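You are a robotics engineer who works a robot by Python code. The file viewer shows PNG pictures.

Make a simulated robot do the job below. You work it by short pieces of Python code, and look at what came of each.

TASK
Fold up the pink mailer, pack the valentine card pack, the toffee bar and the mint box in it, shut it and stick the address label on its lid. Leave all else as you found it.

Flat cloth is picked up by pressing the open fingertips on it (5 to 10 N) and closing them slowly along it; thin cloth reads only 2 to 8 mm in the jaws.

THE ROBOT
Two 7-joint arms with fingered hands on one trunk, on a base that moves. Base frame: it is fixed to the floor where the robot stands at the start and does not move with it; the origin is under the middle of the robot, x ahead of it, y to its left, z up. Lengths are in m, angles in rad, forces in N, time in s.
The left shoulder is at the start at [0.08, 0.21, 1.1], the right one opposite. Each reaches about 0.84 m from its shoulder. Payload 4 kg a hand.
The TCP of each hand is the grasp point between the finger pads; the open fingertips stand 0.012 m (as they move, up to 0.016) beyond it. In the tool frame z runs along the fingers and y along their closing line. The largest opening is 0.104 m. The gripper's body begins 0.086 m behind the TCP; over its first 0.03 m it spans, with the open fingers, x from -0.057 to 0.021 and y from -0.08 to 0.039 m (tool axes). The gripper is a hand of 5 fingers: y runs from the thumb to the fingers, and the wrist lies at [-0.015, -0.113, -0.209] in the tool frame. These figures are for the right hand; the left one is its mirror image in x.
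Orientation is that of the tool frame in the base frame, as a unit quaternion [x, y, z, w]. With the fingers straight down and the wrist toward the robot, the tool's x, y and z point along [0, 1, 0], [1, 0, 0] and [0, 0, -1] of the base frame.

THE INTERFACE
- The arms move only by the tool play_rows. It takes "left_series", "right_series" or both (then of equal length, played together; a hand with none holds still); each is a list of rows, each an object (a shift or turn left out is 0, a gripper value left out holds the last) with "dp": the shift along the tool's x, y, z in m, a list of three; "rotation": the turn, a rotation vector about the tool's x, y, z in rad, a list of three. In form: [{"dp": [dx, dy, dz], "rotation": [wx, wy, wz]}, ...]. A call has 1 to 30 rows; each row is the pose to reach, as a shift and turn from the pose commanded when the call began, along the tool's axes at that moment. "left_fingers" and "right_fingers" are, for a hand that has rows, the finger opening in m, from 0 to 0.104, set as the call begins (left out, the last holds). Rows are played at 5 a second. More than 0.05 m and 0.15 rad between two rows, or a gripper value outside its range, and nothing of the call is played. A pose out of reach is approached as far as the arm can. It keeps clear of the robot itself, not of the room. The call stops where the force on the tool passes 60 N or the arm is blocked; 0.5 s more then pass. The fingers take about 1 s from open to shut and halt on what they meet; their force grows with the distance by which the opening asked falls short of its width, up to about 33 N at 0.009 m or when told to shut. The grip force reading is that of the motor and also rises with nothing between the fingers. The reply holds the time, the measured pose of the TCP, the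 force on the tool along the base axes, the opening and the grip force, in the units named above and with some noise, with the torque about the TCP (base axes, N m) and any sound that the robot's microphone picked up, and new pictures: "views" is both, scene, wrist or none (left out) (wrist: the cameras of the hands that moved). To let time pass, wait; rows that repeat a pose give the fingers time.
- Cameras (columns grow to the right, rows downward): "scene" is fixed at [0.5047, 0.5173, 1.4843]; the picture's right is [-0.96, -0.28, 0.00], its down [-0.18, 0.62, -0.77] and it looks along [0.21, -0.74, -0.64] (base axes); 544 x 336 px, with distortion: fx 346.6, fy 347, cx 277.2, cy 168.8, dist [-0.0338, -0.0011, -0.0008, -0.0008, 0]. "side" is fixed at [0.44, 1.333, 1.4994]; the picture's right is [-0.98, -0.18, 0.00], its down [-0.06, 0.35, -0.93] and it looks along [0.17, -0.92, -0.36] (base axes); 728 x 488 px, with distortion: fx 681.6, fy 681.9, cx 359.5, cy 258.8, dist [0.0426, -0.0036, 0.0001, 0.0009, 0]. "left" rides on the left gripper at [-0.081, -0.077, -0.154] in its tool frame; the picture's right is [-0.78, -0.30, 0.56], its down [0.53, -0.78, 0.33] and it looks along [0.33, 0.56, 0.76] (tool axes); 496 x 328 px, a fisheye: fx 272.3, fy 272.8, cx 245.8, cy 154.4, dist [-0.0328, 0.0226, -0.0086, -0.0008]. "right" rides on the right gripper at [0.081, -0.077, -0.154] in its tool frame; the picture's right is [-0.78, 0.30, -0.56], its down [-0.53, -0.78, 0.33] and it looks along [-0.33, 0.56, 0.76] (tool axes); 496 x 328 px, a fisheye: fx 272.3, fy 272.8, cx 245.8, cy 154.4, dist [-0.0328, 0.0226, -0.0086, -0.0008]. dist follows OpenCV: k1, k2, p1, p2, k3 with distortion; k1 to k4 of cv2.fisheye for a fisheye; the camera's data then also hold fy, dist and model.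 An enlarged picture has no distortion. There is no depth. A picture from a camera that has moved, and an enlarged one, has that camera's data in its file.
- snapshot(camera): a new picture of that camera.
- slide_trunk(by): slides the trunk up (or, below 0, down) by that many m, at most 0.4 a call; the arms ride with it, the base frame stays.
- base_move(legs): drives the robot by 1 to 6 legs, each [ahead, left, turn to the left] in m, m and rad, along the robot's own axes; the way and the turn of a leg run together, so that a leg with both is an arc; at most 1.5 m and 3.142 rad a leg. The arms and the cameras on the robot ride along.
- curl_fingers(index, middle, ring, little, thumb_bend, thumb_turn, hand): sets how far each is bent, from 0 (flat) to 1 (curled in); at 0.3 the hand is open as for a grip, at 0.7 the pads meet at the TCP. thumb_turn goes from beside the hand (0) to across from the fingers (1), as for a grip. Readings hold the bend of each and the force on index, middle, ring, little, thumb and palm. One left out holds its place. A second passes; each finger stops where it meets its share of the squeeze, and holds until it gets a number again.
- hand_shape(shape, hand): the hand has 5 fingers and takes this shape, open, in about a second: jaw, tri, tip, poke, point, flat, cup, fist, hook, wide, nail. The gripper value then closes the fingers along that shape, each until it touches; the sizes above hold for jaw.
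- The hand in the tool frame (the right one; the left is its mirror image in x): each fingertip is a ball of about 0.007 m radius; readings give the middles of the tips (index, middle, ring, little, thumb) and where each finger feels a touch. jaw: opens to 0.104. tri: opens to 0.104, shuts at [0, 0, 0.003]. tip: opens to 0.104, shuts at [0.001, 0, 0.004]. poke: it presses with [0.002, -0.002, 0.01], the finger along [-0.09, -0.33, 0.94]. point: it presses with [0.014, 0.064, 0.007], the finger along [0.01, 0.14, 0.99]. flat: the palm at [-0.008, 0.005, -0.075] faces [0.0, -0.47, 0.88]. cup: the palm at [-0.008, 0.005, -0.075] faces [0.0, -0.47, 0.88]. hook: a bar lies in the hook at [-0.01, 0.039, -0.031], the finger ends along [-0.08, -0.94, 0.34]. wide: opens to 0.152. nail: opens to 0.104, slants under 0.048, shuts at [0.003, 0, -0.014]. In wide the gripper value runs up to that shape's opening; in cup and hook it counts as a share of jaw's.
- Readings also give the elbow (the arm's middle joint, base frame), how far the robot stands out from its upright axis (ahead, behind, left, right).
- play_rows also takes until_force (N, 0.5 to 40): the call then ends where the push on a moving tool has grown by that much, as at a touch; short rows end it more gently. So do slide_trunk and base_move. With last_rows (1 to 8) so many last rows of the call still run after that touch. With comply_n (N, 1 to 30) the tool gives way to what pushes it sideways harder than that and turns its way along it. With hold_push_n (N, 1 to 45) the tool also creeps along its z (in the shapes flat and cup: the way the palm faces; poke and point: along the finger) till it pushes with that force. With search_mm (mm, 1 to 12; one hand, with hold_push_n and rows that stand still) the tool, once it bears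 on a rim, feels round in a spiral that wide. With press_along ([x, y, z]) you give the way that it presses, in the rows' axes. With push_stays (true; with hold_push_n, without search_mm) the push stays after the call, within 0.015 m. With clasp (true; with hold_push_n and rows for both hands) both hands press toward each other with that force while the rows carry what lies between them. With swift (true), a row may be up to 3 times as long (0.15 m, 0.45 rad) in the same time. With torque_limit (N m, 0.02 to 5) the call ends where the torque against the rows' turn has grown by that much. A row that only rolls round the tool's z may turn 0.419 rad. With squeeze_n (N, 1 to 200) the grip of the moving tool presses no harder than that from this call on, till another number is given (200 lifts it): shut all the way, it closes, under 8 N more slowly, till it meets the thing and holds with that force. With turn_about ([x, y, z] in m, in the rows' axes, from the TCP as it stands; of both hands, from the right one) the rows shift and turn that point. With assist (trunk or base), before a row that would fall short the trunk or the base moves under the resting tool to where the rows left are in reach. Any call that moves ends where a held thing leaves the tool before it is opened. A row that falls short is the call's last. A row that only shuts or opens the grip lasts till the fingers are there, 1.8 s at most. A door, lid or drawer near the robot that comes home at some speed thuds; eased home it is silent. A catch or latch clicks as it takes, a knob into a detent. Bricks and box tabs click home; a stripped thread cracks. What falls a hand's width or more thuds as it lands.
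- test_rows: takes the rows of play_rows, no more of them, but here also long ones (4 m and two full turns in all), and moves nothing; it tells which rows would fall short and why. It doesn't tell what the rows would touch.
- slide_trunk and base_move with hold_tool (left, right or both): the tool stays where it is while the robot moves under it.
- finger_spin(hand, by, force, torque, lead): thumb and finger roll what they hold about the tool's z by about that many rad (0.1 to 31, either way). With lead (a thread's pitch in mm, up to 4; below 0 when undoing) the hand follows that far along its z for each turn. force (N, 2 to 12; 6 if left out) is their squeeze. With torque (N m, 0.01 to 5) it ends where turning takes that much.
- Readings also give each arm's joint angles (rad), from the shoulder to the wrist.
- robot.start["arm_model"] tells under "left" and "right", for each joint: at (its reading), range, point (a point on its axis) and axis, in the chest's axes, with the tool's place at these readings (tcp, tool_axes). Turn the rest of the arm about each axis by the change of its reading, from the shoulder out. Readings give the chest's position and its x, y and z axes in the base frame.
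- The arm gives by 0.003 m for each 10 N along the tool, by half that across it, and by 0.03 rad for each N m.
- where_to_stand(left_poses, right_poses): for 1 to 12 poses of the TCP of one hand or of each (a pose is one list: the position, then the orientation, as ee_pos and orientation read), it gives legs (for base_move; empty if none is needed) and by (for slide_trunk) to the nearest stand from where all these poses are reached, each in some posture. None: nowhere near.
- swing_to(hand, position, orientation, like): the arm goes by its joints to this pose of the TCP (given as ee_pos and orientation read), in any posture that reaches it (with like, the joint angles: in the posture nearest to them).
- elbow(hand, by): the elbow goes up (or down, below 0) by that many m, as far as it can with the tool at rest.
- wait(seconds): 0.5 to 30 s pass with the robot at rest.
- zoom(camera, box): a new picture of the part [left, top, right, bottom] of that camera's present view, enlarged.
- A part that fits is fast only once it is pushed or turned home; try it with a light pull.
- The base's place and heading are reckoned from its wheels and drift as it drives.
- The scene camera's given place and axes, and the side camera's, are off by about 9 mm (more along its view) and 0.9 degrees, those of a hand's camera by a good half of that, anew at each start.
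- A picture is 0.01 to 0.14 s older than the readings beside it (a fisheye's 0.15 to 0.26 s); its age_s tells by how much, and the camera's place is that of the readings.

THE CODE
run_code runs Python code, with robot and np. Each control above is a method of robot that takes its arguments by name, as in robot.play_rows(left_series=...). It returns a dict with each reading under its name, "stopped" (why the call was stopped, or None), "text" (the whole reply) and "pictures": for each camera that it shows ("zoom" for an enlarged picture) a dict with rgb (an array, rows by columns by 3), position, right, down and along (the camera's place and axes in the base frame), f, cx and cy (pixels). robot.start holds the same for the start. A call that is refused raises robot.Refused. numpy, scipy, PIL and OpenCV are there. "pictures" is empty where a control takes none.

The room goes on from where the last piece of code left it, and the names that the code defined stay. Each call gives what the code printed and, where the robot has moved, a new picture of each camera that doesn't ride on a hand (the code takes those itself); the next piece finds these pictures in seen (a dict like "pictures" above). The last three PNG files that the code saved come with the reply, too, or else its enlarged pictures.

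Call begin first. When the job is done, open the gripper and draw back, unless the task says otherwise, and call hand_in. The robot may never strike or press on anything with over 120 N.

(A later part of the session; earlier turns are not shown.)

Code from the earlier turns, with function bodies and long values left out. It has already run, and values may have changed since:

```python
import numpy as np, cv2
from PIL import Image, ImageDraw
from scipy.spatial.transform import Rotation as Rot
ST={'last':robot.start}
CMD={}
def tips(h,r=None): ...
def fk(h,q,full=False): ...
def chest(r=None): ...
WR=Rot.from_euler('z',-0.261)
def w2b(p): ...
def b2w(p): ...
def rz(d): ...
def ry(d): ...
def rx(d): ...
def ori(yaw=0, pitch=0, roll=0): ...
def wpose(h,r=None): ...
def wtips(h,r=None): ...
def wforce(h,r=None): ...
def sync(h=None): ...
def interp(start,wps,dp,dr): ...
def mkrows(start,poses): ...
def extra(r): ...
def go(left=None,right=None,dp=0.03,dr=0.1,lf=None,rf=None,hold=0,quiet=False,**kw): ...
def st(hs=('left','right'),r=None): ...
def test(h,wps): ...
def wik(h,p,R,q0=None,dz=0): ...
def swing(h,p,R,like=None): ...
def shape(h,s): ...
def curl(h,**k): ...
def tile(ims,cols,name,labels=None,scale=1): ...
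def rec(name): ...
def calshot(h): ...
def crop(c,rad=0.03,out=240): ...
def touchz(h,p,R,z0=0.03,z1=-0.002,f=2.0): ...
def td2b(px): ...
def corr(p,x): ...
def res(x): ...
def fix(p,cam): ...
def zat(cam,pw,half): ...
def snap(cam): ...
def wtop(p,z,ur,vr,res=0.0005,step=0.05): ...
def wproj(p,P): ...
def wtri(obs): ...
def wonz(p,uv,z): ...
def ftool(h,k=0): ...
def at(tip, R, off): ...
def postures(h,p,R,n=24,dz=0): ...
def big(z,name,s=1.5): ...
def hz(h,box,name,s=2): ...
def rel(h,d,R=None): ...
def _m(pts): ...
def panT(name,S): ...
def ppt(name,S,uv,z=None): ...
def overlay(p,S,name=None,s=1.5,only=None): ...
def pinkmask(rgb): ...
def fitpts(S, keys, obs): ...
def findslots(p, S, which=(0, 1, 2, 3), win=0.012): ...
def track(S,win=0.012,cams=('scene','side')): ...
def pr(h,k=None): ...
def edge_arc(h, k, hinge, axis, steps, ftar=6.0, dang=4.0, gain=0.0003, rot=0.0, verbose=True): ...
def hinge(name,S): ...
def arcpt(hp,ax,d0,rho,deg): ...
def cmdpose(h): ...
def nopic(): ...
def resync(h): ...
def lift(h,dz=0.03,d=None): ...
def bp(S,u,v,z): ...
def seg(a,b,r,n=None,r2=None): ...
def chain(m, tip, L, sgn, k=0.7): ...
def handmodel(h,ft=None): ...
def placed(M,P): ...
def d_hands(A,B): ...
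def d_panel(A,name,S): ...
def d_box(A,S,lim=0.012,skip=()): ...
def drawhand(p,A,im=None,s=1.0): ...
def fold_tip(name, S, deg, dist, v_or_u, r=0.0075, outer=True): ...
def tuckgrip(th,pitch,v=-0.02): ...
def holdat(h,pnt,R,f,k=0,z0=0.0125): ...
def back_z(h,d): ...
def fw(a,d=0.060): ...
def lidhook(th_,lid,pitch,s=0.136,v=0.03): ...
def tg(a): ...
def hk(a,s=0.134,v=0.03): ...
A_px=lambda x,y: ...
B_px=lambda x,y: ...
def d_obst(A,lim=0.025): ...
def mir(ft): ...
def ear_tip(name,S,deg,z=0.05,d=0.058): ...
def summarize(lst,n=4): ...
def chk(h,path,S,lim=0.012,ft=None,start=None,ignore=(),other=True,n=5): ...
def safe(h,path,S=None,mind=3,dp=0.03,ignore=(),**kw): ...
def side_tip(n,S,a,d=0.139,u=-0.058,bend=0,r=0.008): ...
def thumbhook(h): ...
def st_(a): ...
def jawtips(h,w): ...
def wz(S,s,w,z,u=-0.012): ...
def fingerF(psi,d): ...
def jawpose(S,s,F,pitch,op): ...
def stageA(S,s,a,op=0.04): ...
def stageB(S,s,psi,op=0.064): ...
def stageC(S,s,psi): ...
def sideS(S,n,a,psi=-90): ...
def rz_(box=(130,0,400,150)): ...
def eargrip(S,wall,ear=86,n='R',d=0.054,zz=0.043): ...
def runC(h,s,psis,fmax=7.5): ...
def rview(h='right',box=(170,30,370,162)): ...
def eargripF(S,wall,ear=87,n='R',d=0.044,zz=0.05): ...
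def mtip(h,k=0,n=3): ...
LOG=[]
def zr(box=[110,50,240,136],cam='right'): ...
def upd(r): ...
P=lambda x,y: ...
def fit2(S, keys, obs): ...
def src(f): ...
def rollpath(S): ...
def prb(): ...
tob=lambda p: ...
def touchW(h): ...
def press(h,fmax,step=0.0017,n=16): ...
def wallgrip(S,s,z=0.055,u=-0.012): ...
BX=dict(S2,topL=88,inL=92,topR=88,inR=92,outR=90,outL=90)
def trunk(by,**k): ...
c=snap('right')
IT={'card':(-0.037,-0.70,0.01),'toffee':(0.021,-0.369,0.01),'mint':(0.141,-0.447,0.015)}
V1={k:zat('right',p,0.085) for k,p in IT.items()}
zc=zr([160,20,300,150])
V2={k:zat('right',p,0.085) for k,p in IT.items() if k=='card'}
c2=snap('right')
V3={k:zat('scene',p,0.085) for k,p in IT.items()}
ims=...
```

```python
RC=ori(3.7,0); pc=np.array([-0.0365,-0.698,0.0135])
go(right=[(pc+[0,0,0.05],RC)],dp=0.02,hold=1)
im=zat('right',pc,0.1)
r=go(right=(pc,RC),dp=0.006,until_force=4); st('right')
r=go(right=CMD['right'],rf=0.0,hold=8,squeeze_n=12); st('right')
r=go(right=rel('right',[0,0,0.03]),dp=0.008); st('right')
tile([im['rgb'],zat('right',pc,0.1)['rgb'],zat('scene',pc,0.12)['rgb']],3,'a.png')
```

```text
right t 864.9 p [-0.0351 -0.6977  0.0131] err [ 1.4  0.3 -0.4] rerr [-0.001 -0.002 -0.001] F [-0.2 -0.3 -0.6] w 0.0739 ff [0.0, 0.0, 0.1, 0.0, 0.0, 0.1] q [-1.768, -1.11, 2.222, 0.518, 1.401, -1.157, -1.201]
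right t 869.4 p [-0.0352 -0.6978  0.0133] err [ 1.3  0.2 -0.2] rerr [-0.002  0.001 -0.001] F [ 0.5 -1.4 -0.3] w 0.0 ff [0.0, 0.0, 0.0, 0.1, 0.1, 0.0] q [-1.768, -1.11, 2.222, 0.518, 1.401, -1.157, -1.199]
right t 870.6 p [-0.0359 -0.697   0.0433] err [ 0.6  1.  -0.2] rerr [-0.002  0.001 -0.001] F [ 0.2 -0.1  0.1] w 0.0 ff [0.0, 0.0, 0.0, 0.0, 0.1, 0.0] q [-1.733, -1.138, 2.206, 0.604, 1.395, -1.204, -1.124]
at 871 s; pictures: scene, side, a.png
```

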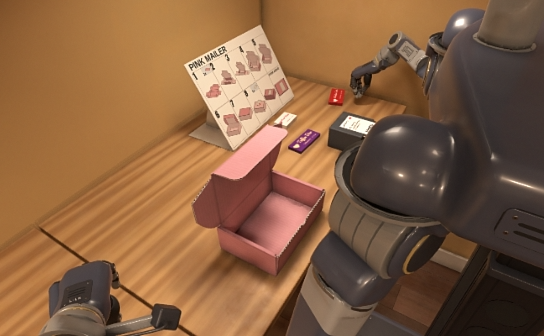

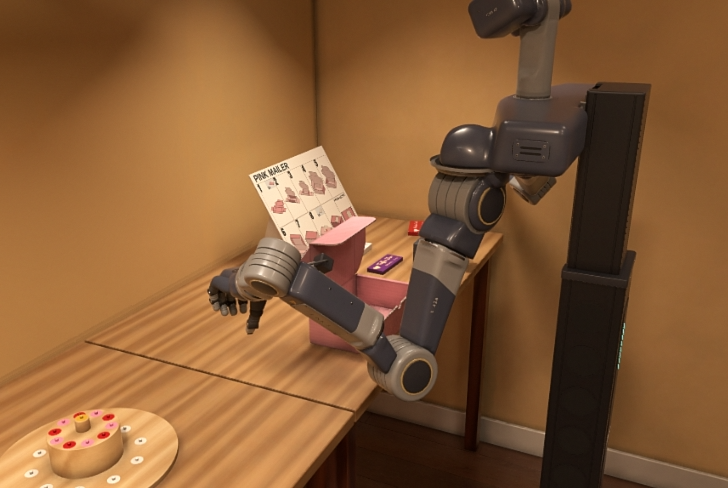

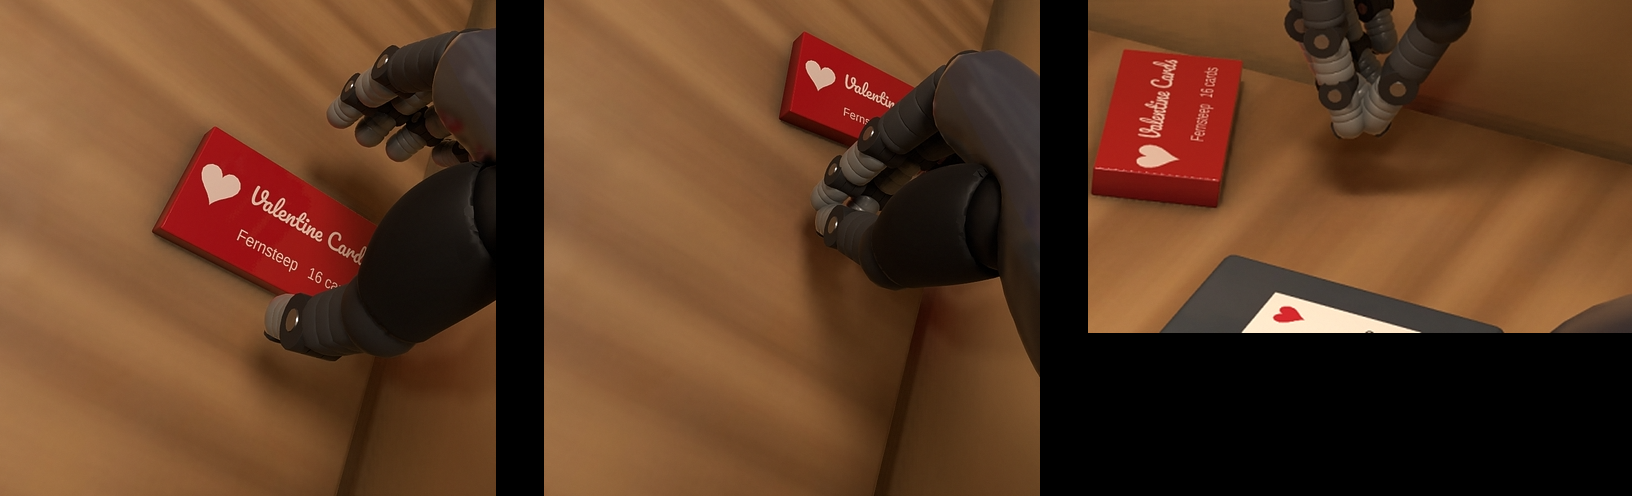

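```python
print(LOG[-2][:200]); print([l for l in LOG[-2].split('\n') if l.startswith('right_')])
go(right=(np.array([-0.03,-0.64,0.12]),ori(0,5)),rf=0.075,dp=0.02,hold=3,squeeze_n=200)
a=zat('right',(0.05,-0.70,0.01),0.1); b=zat('scene',(0.05,-0.70,0.01),0.1)
tile([wtop(p,0.013,(-0.02,0.12),(-0.79,-0.62),0.0003,0.02) for p in (a,b)],2,'a.png')
for dz in (0,-0.05,-0.1):
    for pit,roll in [(0,0),(3,-6),(0,-10)]:
        ps=postures('right',(0.045,-0.69,0.012),ori(0,pit,roll),n=8,dz=dz); print(dz,pit,roll,None if not ps else (round(ps[0][0],2),ps[0][1].round(2),ps[0][2].round(2).tolist()))
```

```text
t: 869.4
left_ee_pos: [0.8312, 0.3116, 0.9811]
left_orientation: [0.926, 0.337, 0.059, 0.161]
left_wrist_force: [-0.1, 0.1, -0.7]
left_mean force: [0.11, 0.01, -0.01]
left_moment: [0.02, -0.02, 0.02]

['right_ee_pos: [0.5493, -0.7277, 0.8143]', 'right_orientation: [0.773, 0.634, -0.001, 0.0]', 'right_wrist_force: [0.1, -1.5, -0.3]', 'right_mean force: [-0.09, -0.07, 0.06]', 'right_moment: [-0.01, 0.0, 0.0]', 'right_width: 0.0', 'right_grasp_force: 12.1', 'right_shape: jaw', 'right_bend: [0.7, 0.71, 0.71, 0.71, 0.72, 1.0]', 'right_finger forces: [0.0, 0.0, 0.0, 0.1, 0.1, 0.0]', 'right_fingertips: [[0.0067, 0.0036, 0.0045], [-0.0108, 0.0012, 0.0025], [-0.0266, 0.0026, -0.0001], [-0.0424, 0.0061, -0.0115], [-0.0005, -0.0044, 0.0017]]', 'right_joint angles: [-1.768, -1.11, 2.222, 0.518, 1.401, -1.157, -1.199]', 'right_elbow: [0.3208, -0.4413, 1.0454]']
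0 0 0 (np.float64(0.1), array([ 1.09,  1.28, -1.59,  0.14, -0.96,  0.98,  1.91]), [-0.25, -0.48, 0.31])
0 3 -6 (np.float64(0.43), array([ 1.25,  1.3 , -1.78,  0.46, -0.88,  0.75,  1.97]), [-0.3, -0.5, 0.31])
0 0 -10 (np.float64(0.52), array([ 1.25,  1.35, -1.92,  0.55, -0.9 ,  0.65,  2.07]), [-0.29, -0.5, 0.33])
-0.05 0 0 (np.float64(0.32), array([ 1.2 ,  1.39, -1.71,  0.35, -0.93,  0.97,  2.06]), [-0.28, -0.5, 0.29])
-0.05 3 -6 (np.float64(0.56), array([ 0.76,  1.17,  1.  ,  0.6 , -0.23, -1.26, -1.41]), [-0.16, -0.39, 0.21])
-0.05 0 -10 (np.float64(0.63), array([ 0.71,  1.15,  0.96,  0.67, -0.26, -1.24, -1.4 ]), [-0.15, -0.38, 0.21])
-0.1 0 0 (np.float64(0.42), array([ 1.24,  1.49, -1.75,  0.45, -0.91,  1.01,  2.15]), [-0.29, -0.51, 0.27])
-0.1 3 -6 (np.float64(0.64), array([ 0.73,  1.24,  1.  ,  0.67, -0.27, -1.37, -1.37]), [-0.15, -0.39, 0.18])
-0.1 0 -10 (np.float64(0.68), array([ 0.97,  1.07,  0.03,  0.74,  0.44, -1.33, -1.05]), [-0.22, -0.43, 0.13])
at 872 s; pictures: scene, side, a.png
```

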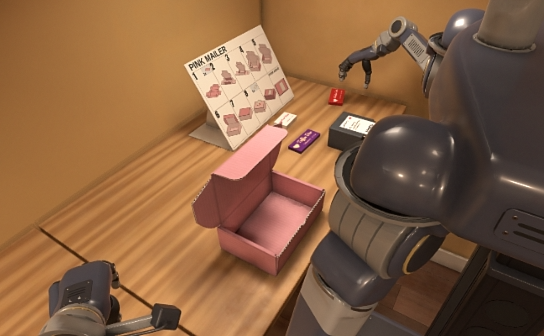

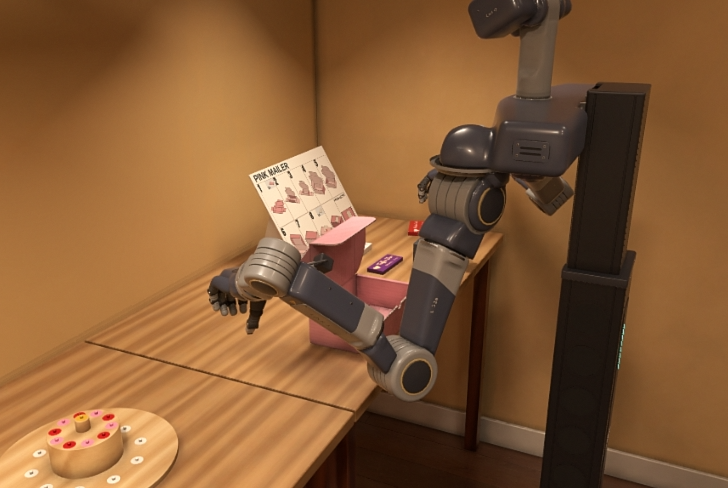

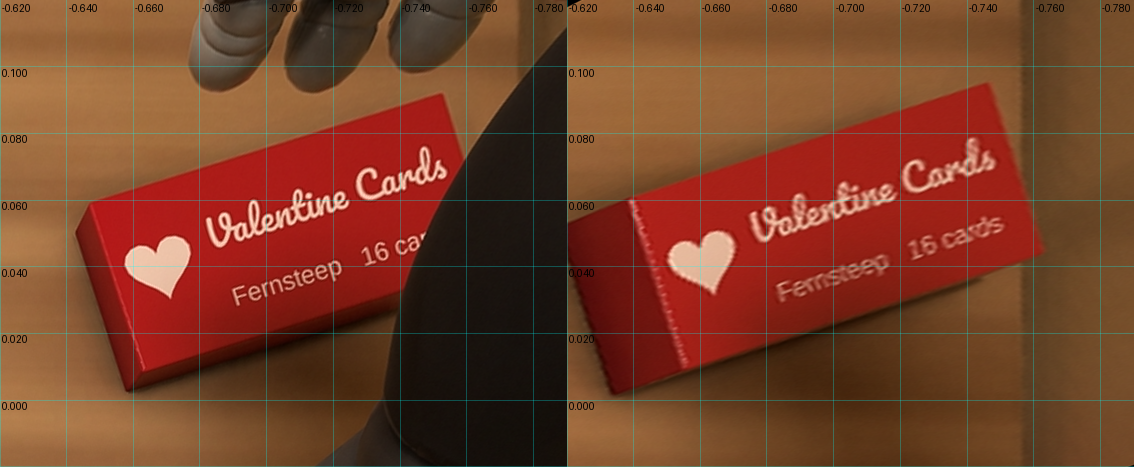

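```python
go(right=(np.array([-0.02,-0.64,0.15]),ori(-12,0)),rf=0.104,dp=0.02)
trunk(-0.05)
RD=ori(-12,0); pd=np.array([0.0505,-0.700,0])+rz(-12).apply([0.012,0,0])
path=[(pd+[0,0,0.05],RD),(pd+[0,0,0.010],RD),(pd+[-0.07,0.04,0.012],RD)]
print(test('right',path))
A=placed(handmodel('right'),path[1]); print('min v of hand',(A[0][:,1]-A[0][:,3]).min())
# wall position from the scene picture
z=zat('scene',(0.0,-0.77,0.0),0.2); big(z,'a.png',2)
```

```text
right hand would fall short: row 1, 2 (row 1: joint 1, 2 at its end (1 is at the shoulder); short by 0.039 m and 0.0 rad; another posture of the arm reaches the last pose; with assist the robot looks for a place from which the rows are in reach)
right fingertips at the last pose, as now bent (base frame): [[0.64, -0.723, 0.81], [0.632, -0.738, 0.809], [0.625, -0.752, 0.813], [0.616, -0.765, 0.832], [0.531, -0.674, 0.811]]
min v of hand -0.7639832770889705
at 875 s; pictures: scene, side, a.png
```

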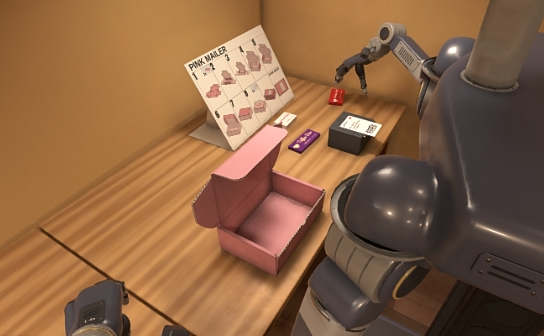

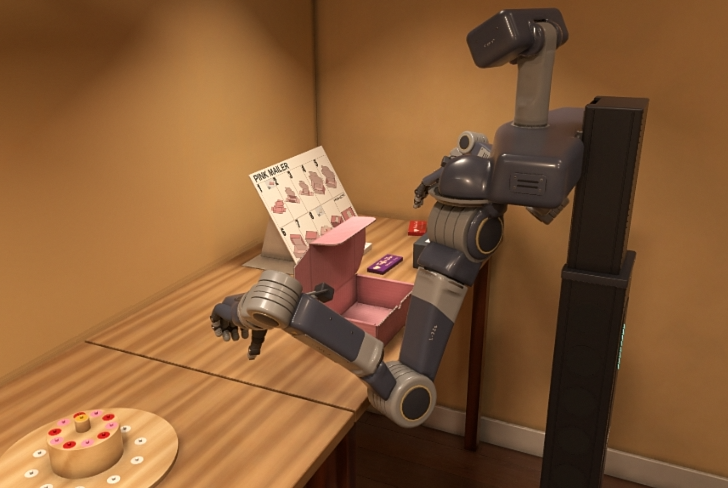

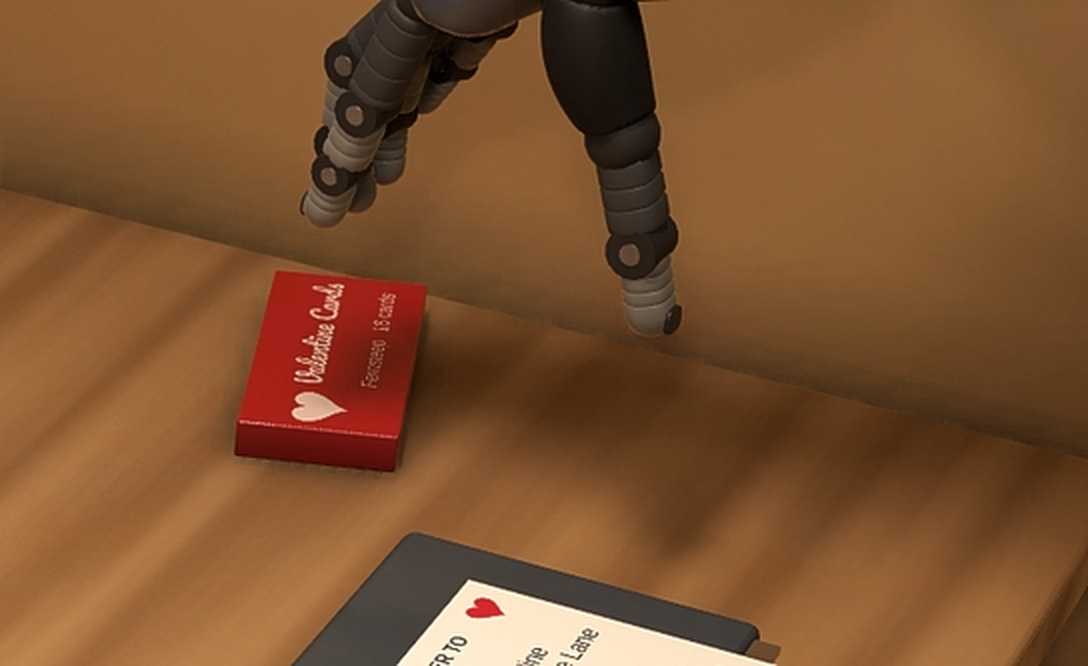

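```python
trunk(0.2)
Pw=(np.array([-0.14,-0.42,0.30]),ori(-12,5))
print(test('right',[Pw])); go(right=Pw); st('right')
for m,q,el in postures('right',*Pw,n=24)[:12]: print(round(m,2),q.round(2),el.round(2))
```

```text
every row is in reach
right fingertips at the last pose, as now bent (base frame): [[0.575, -0.454, 1.103], [0.567, -0.469, 1.102], [0.56, -0.483, 1.106], [0.549, -0.496, 1.125], [0.466, -0.406, 1.094]]
right t 883.7 p [-0.1404 -0.4213  0.3002] err [-0.4 -1.3  0.2] rerr [-0.003 -0.002 -0.004] F [0.4 0.5 0.1] w 0.0973 ff [0.0, 0.0, 0.0, 0.0, 0.1, 0.1] q [-0.935, -0.625, 1.845, 2.281, 0.925, -1.546, -0.106]
0.3 [-0.9  -0.78  1.75  2.27  1.   -1.42 -0.02] [-0.51 -0.37  0.32]
0.3 [-0.89 -0.81  1.72  2.27  1.01 -1.39 -0.01] [-0.52 -0.37  0.33]
0.29 [-0.88 -0.87  1.69  2.27  1.03 -1.35  0.02] [-0.53 -0.38  0.34]
0.17 [-0.04  1.46  1.73  2.27  2.43  1.84  1.18] [-0.07 -0.18  0.51]
0.12 [0.16 2.05 2.07 2.27 2.12 1.35 0.79] [-0.11 -0.24  0.69]
0.06 [ 1.02  0.25  0.09  2.27  0.58 -1.95 -0.53] [-0.34 -0.26  0.24]
0.05 [ 0.96  0.25  0.16  2.27  0.57 -1.96 -0.55] [-0.33 -0.26  0.24]
0.05 [-0.07  1.26  1.64  2.27  2.58  1.96  1.36] [-0.08 -0.18  0.45]
0.04 [ 0.89  0.25  0.24  2.27  0.55 -1.96 -0.56] [-0.33 -0.26  0.24]
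0.04 [ 0.86  0.25  0.27  2.27  0.55 -1.97 -0.57] [-0.33 -0.26  0.24]
0.0 [ 1.87  0.35 -0.84  2.27 -2.38  1.79  2.82] [-0.41 -0.3   0.25]
0.0 [ 0.59  0.28  0.57  2.27  0.48 -2.01 -0.64] [-0.3  -0.25  0.25]
at 884 s; pictures: scene, side
```

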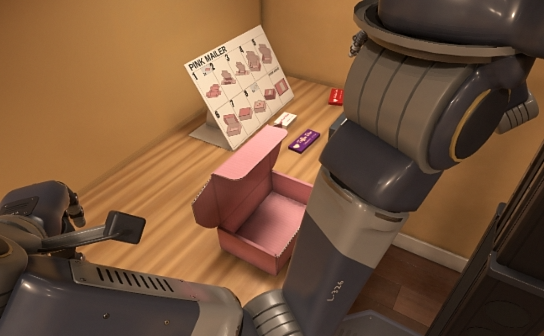

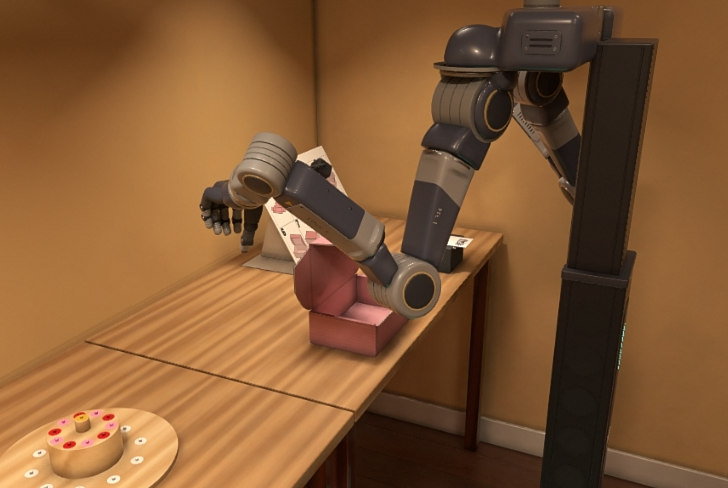

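```python
def swingsim(h,q1,n=12):
    q0=np.array(ST['last'][h+'_joint angles']); c,Rc=chest(); out=[]
    M=handmodel(h)
    for t in np.linspace(0,1,n):
        q=q0+(np.array(q1)-q0)*t; p,R,pts=fk(h,q,True); Pw_=(b2w(c+Rc@p),WR.inv()*Rot.from_matrix(Rc@R)); A=placed(M,Pw_)
        out.append((Pw_[0].round(2).tolist(),b2w(c+Rc@pts[3]).round(2).tolist(),(d_box(A,BX,0.15)+d_obst(A,0.15))[:1]))
    return out
Pt=(np.array([-0.09,-0.47,0.29]),ori(-20,20))
q1,e1,e2=wik('right',*Pt,[1.0,0.5,0,1.9,0.6,-1.7,-0.6]); print(q1.round(2),e1,e2)
for o in swingsim('right',q1): print(o)
```

```text
[ 1.04  0.11  0.06  2.15  0.61 -1.46 -0.56] 1.066233151552446e-05 8.734454552345454e-05
([-0.14, -0.42, 0.3], [-0.48, -0.34, 0.29], [])
([-0.16, -0.41, 0.27], [-0.49, -0.31, 0.28], [])
([-0.17, -0.4, 0.25], [-0.5, -0.28, 0.28], [])
([-0.17, -0.39, 0.23], [-0.49, -0.25, 0.27], [(142, 'middle', 'disp')])
([-0.16, -0.38, 0.22], [-0.48, -0.22, 0.26], [(133, 'middle', 'disp')])
([-0.15, -0.37, 0.22], [-0.46, -0.2, 0.25], [(132, 'middle', 'disp')])
([-0.14, -0.37, 0.22], [-0.44, -0.19, 0.25], [(134, 'thumb', 'disp')])
([-0.12, -0.38, 0.23], [-0.42, -0.18, 0.25], [(137, 'thumb', 'disp')])
([-0.11, -0.39, 0.24], [-0.4, -0.19, 0.24], [(144, 'thumb', 'disp')])
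([-0.09, -0.42, 0.26], [-0.38, -0.2, 0.24], [])
([-0.09, -0.44, 0.27], [-0.37, -0.21, 0.24], [])
([-0.09, -0.47, 0.29], [-0.36, -0.23, 0.24], [])
at 884 s; pictures: none, as the robot has not moved
```

```python
swing('right',*Pt,like=q1); st('right')
P2=(np.array([0.0,-0.63,0.39]),ori(-15,12)); print(test('right',[P2]))
go(right=P2,rf=0.104); st('right'); print(b2w(ST['last']['right_elbow']))
```

```text
right t 889.7 p [-0.0901 -0.4704  0.289 ] err [-0.1 -0.4 -1. ] rerr [ 0.003  0.    -0.   ] F [ 0.2 -0.4 -0.6] w 0.0973 ff [0.1, 0.0, 0.1, 0.0, 0.0, 0.1] q [0.991, 0.106, 0.119, 2.166, 0.614, -1.464, -0.564]
every row is in reach
right fingertips at the last pose, as now bent (base frame): [[0.654, -0.695, 1.2], [0.646, -0.71, 1.199], [0.637, -0.724, 1.203], [0.624, -0.734, 1.221], [0.55, -0.642, 1.177]]
right t 891.8 p [-0.0018 -0.6319  0.3925] err [-1.8 -1.9  2.5] rerr [ 0.003 -0.002  0.004] F [ 0.1 -0.5  0.9] w 0.0973 ff [0.1, 0.1, 0.0, 0.1, 0.1, 0.0] q [1.045, 0.967, 0.038, 1.361, 0.56, -1.653, -0.572]
[-0.2505 -0.4256  0.3536]
at 892 s; pictures: scene, side
```

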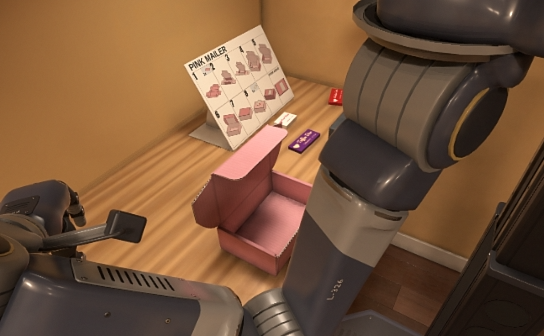

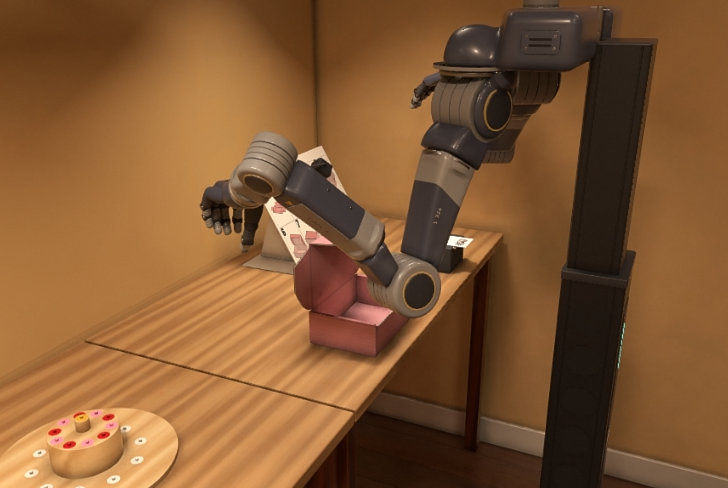

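```python
def elb(h): return b2w(ST['last'][h+'_elbow']).round(3)
r=upd(robot.elbow(hand='right',by=0.09)); print(extra(r)); resync('right'); st('right'); print(elb('right'))
trunk(-0.17); print(elb('right'),elb('left'))
RD=ori(-14,0,-3); pd=np.array([0.0505,-0.698,0])+rz(-14).apply([0.012,0,0])
path=[(pd+[0,0,0.06],RD),(pd+[0,0,0.010],RD),(pd+[-0.07,0.04,0.012],RD)]
print(test('right',path))
q=np.array(ST['last']['right_joint angles']); c,Rc=chest()
for P_ in path:
    q,e1,e2=wik('right',*P_,q); print(q.round(2),round(e1,4),b2w(c+Rc@fk('right',q,True)[2][3]).round(3))
```

```text
[]
right t 895.7 p [-0.0015 -0.6321  0.3923] err [-1.3 -2.7  2.5] rerr [0.002 0.002 0.001] F [0.7 0.3 0.1] w 0.0973 ff [0.0, 0.0, 0.0, 0.0, 0.0, 0.0] q [1.646, 1.283, -1.051, 1.36, 1.306, -1.148, -0.195]
[-0.405 -0.501  0.445]
[-0.406 -0.497  0.274] [-0.31   0.334  0.106]
every row is in reach
right fingertips at the last pose, as now bent (base frame): [[0.64, -0.723, 0.81], [0.631, -0.738, 0.809], [0.624, -0.752, 0.814], [0.615, -0.764, 0.834], [0.533, -0.67, 0.811]]
[ 1.2   1.26 -1.09  0.53  1.32 -0.95 -0.61] 0.0001 [-0.283 -0.489  0.271]
[ 1.15  1.2  -1.07  0.41  1.35 -0.86 -0.72] 0.0 [-0.271 -0.478  0.254]
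[ 1.51  1.04 -1.19  0.98  1.16 -0.95 -0.48] 0.0 [-0.371 -0.474  0.213]
at 899 s; pictures: scene, side
```

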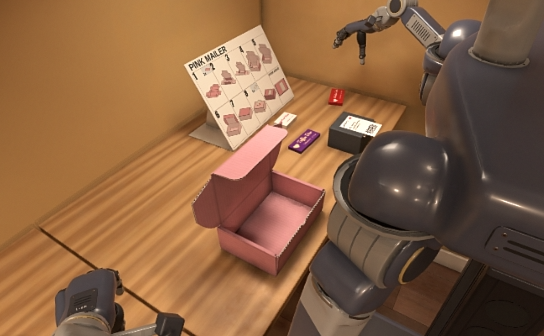

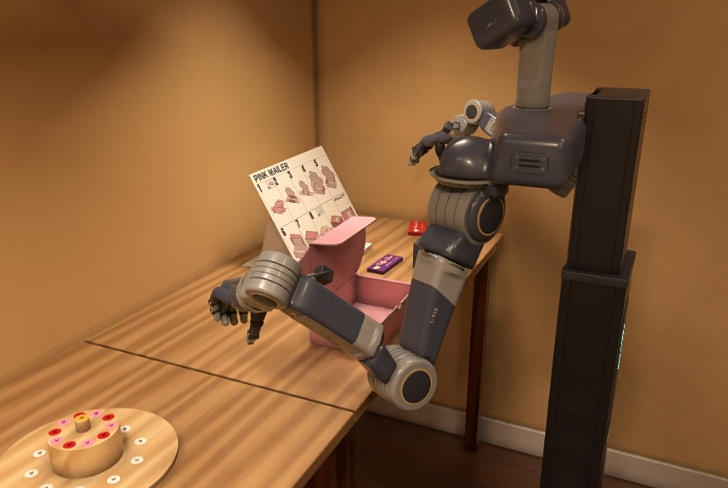

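```python
go(right=(pd+[0,0,0.045],RD),dp=0.02,hold=1,squeeze_n=200); st('right'); print(elb('right'),ST['last']['right_fingertips'])
a=zat('right',(0.05,-0.70,0.01),0.1); b=zat('scene',(0.05,-0.70,0.02),0.1)
im=wtop(a,0.013,(-0.04,0.14),(-0.79,-0.62),0.0003,0.02); d=ImageDraw.Draw(im)
for t in wtips('right'):
    x=(-0.62-t[1])/0.0003; y=(0.14-t[0])/0.0003; d.ellipse([x-23,y-23,x+23,y+23],outline=(0,255,0))
tile([im,b['rgb']],2,'a.png')
```

```text
right t 904.3 p [ 0.0611 -0.7026  0.0442] err [-1.1 -1.7 -0.8] rerr [0.003 0.001 0.001] F [0.4 0.7 0.1] w 0.0973 ff [0.1, 0.0, 0.0, 0.1, 0.0, 0.0] q [1.206, 1.237, -1.08, 0.536, 1.307, -0.937, -0.63]
[-0.283 -0.486  0.264] [[0.0055, 0.0588, 0.0029], [-0.0111, 0.0595, 0.0042], [-0.0275, 0.0592, -0.0003], [-0.0431, 0.0569, -0.019], [-0.0012, -0.0603, 0.0023]]
at 905 s; pictures: scene, side, a.png
```

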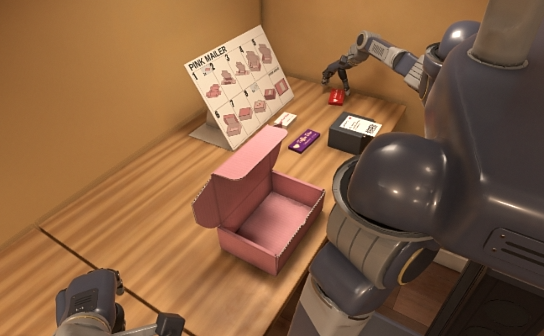

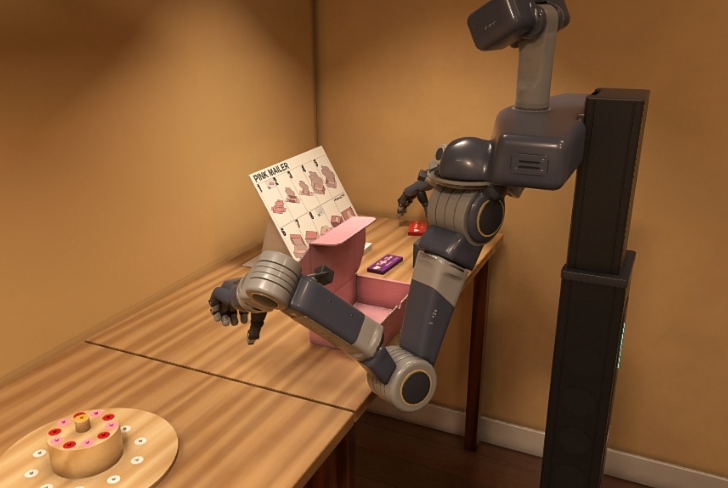

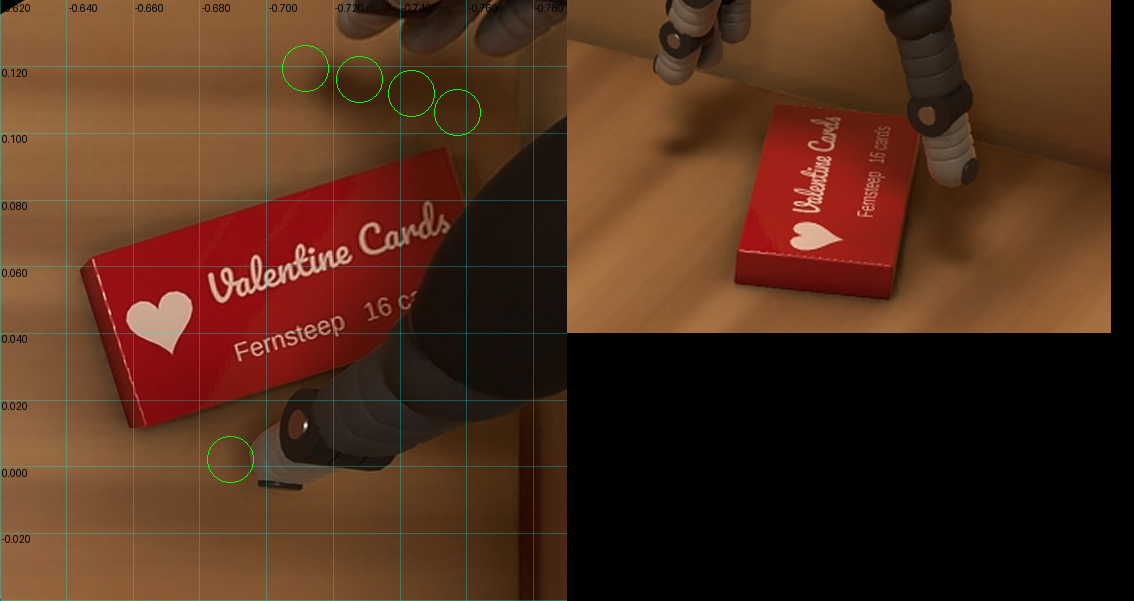

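```python
r=go(right=(pd+[0,0,0.02],RD),dp=0.008)
r=go(right=(pd+[0,0,0.004],RD),dp=0.002,until_force=2.5); st('right'); print(wtips('right')[:,2]); resync('right'); print(CMD['right'][0])
zt=wpose('right')[0][2]
go(right=(np.r_[pd[:2],max(zt+0.0018,0.008)],RD),dp=0.002,hold=1); st('right')
dd=np.array([-0.95,0.31,0])
r=go(right=rel('right',dd*0.10),dp=0.006,until_force=5); st('right')
a=zat('right',wpose('right')[0],0.1); big(a,'b.png',1.5)
im=wtop(a,0.013,(-0.13,0.05),(-0.77,-0.60),0.0003,0.02); d=ImageDraw.Draw(im)
for t in wtips('right'):
    x=(-0.60-t[1])/0.0003; y=(0.05-t[0])/0.0003; d.ellipse([x-23,y-23,x+23,y+23],outline=(0,255,0))
tile([im,zat('scene',wpose('right')[0],0.1)['rgb']],2,'a.png')
```

```text
** keys: {'stopped in row 8 (right hand)': "the force on the tool changed by as much as was asked; the commanded pose now lies on the row's line, as far along as the tool got"}
  > stopped in row 8 (right hand): the force on the tool changed by as much as was asked; the commanded pose now lies on the row's line, as far along as the tool got
right t 910.0 p [ 0.0621 -0.7022  0.0101] err [0. 0. 0.] rerr [0. 0. 0.] F [-0.1 -0.2  0.4] w 0.0972 ff [0.1, 0.9, 0.0, 0.1, 0.0, 0.0] q [1.166, 1.194, -1.047, 0.445, 1.316, -0.876, -0.71]
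    right_touch [None, [-0.007, 0.0628, 0.0113], None, None, None]
[0.007  0.0065 0.0118 0.0313 0.0078]
[ 0.0623 -0.7005  0.0094]
right t 911.1 p [ 0.0616 -0.702   0.0118] err [-0.5 -1.1 -0.1] rerr [0.004 0.003 0.001] F [-0.7 -0.2  0.5] w 0.0972 ff [0.0, 0.0, 0.1, 0.0, 0.1, 0.0] q [1.164, 1.197, -1.047, 0.449, 1.312, -0.883, -0.705]
right t 915.6 p [-0.0332 -0.6712  0.0125] err [-0.4 -1.3  0.6] rerr [ 0.004 -0.     0.001] F [0.2 1.  0.8] w 0.0972 ff [0.0, 0.1, 0.2, 0.1, 0.1, 0.0] q [1.578, 1.018, -1.159, 1.025, 1.159, -0.991, -0.532]
at 917 s; pictures: scene, side, b.png, a.png
```

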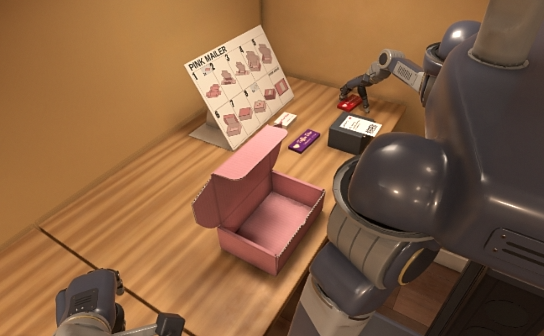

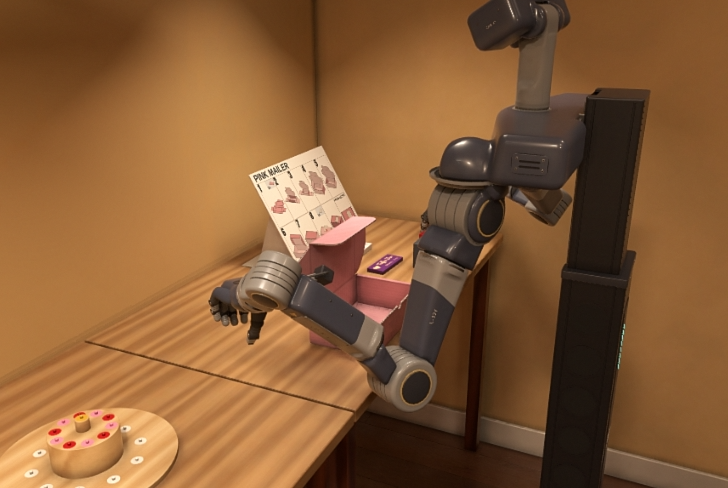

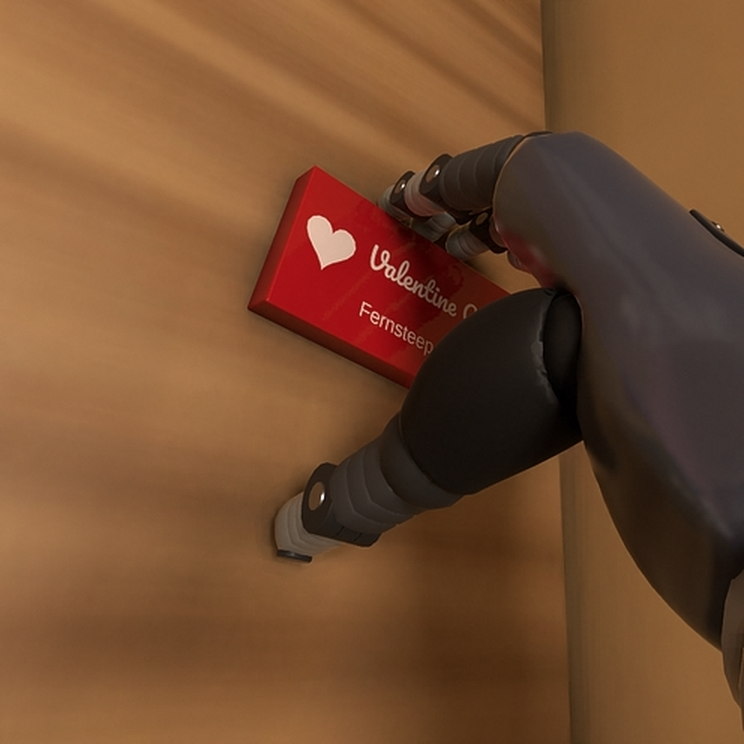

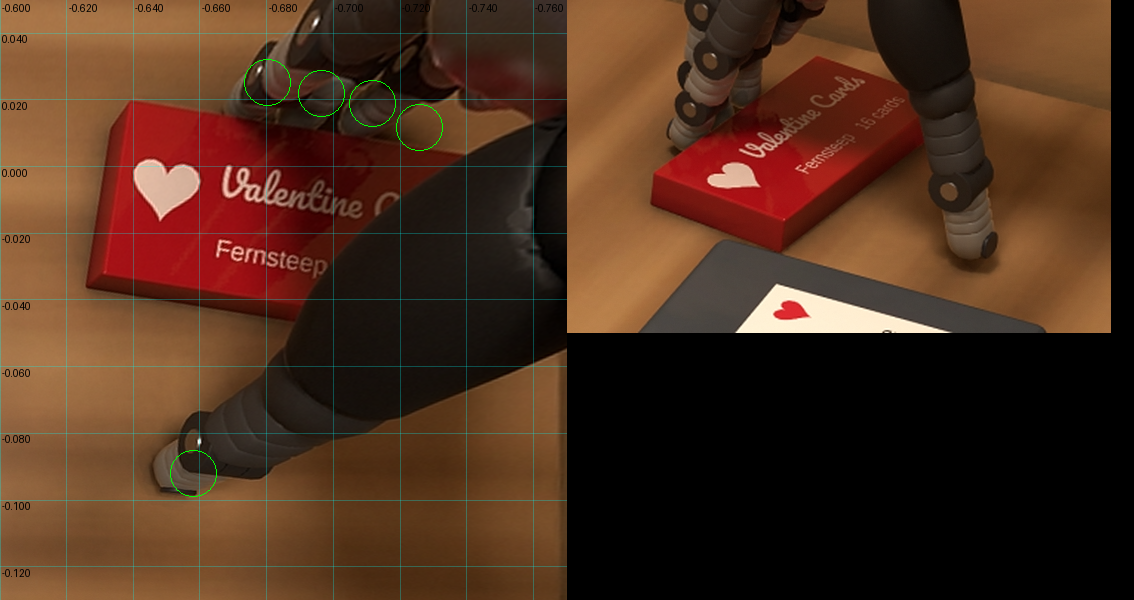

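```python
RC=ori(-10,0); pc=np.array([-0.009,-0.687,0.0123])
go(right=[(pc+[0,0,0.002],RC)],dp=0.006); go(right=(pc,RC),rf=0.066,hold=4)
def gr(h): 
    r=ST['last']; print('w',r[h+'_width'],'gf',r[h+'_grasp_force'],'ff',r[h+'_finger forces'],'F',np.round(wforce(h),1),'tipz',wtips(h)[:,2].round(4),'touch',r.get(h+'_touch'))
gr('right')
for w in (0.058,0.054,0.050):
    r=go(right=CMD['right'],rf=w,hold=3); gr('right')
    if r['right_finger forces'][4]>4: break
a=zat('right',wpose('right')[0],0.07); tile([a['rgb'],zat('scene',wpose('right')[0],0.07)['rgb']],2,'a.png',scale=1.4)
```

```text
w 0.0649 gf 0.1 ff [0.0, 0.1, 0.1, 0.0, 0.0, 0.0] F [0.5 0.2 0.1] tipz [0.0083 0.0087 0.0126 0.0244 0.0097] touch None
w 0.0586 gf 0.1 ff [0.0, 0.1, 0.0, 0.0, 0.0, 0.0] F [ 0.2  0.1 -1. ] tipz [0.0091 0.0089 0.0124 0.0233 0.0089] touch None
w 0.0549 gf 0.1 ff [0.1, 0.1, 0.1, 0.1, 0.0, 0.0] F [ 0.5 -0.9  0. ] tipz [0.0084 0.0092 0.013  0.0251 0.01  ] touch None
w 0.0508 gf 2.2 ff [1.7, 0.9, 0.5, 0.0, 3.1, 0.0] F [ 0.1 -0.9  0.9] tipz [0.0091 0.0095 0.0123 0.0245 0.0092] touch [[0.0058, 0.027, 0.0046], [-0.0114, 0.0271, 0.004], [-0.027, 0.0265, -0.0003], None, [0.0, -0.0284, 0.0026]]
at 925 s; pictures: scene, side, a.png
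```

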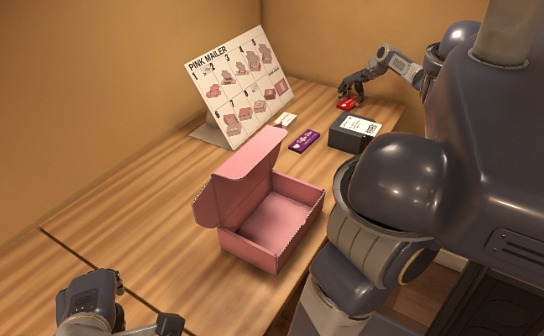

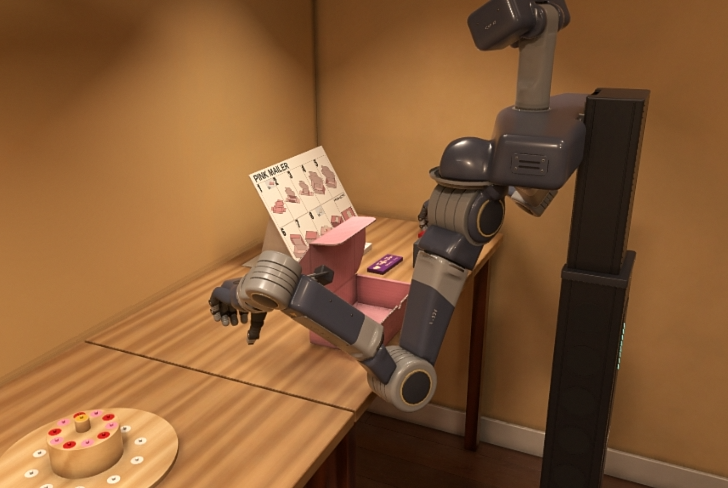

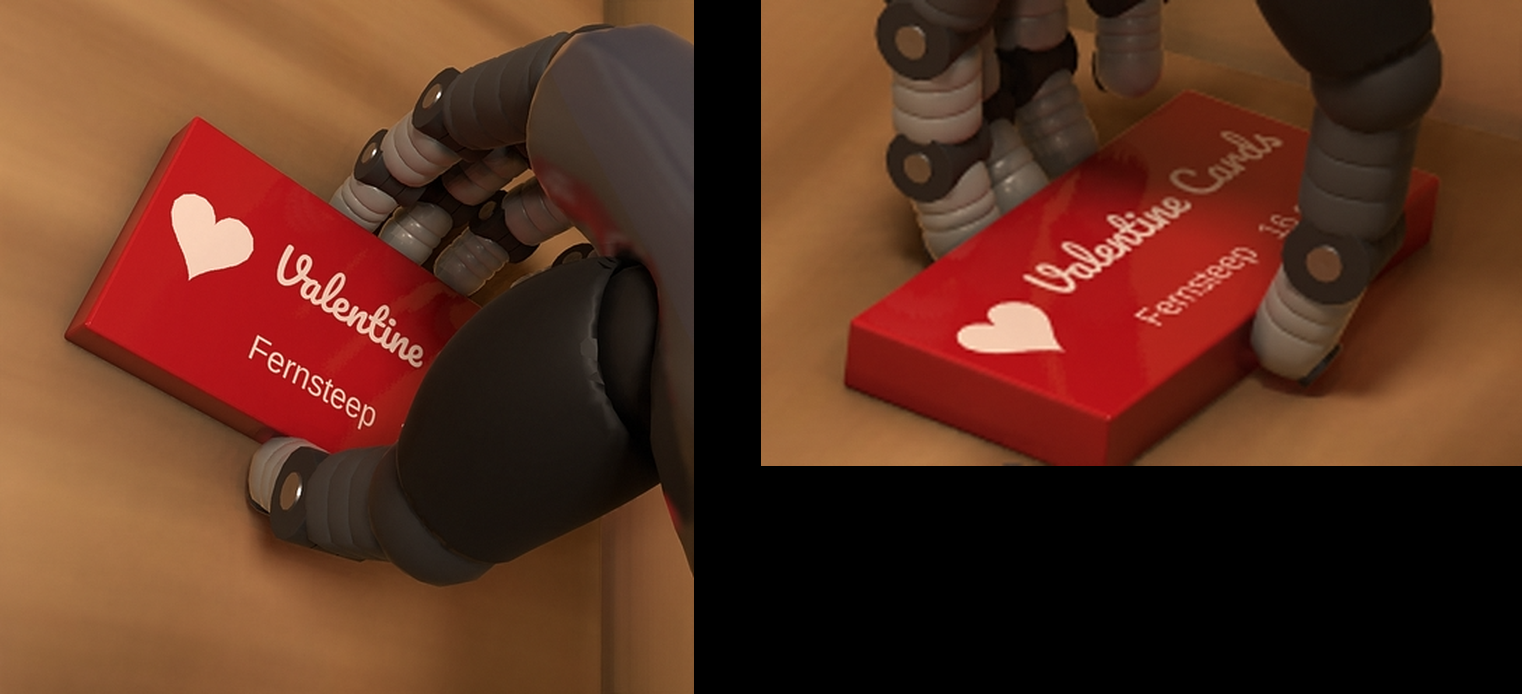

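```python
r=go(right=CMD['right'],rf=0.0465,hold=4,squeeze_n=5); gr('right')
r=go(right=rel('right',[0,0,0.012]),dp=0.004,hold=3); gr('right'); print(r.get('right_mean force'))
r=go(right=rel('right',[0,0,0.025]),dp=0.008,hold=1); gr('right')
a=zat('right',wpose('right')[0],0.07); tile([a['rgb'],zat('scene',wpose('right')[0],0.09)['rgb']],2,'a.png',scale=1.3)
```

```text
w 0.0504 gf 5.8 ff [3.1, 1.2, 0.7, 0.0, 4.9, 0.0] F [-0.5 -0.2  0.2] tipz [0.0087 0.0093 0.0114 0.0243 0.0101] touch [[0.0063, 0.027, 0.004], [-0.0108, 0.0272, 0.004], [-0.0272, 0.0269, -0.0003], None, [-0.0007, -0.028, 0.0028]]
w 0.0504 gf 4.9 ff [3.2, 1.3, 0.6, 0.1, 5.0, 0.1] F [-0.1  0.2 -0.8] tipz [0.0206 0.0212 0.0233 0.0362 0.022 ] touch [[0.0064, 0.0272, 0.0048], [-0.0109, 0.0279, 0.0046], [-0.0276, 0.0275, 0.0011], None, [-0.0006, -0.0278, 0.0022]]
[0.29, 0.17, -0.05]
w 0.0504 gf 5.0 ff [3.2, 1.2, 0.6, 0.0, 4.9, 0.1] F [-0.7 -0.1  0. ] tipz [0.0452 0.0458 0.0479 0.0608 0.0466] touch [[0.0055, 0.0272, 0.0031], [-0.0108, 0.0274, 0.0041], [-0.028, 0.0265, 0.0006], None, [-0.0001, -0.028, 0.0031]]
at 929 s; pictures: scene, side, a.png
```

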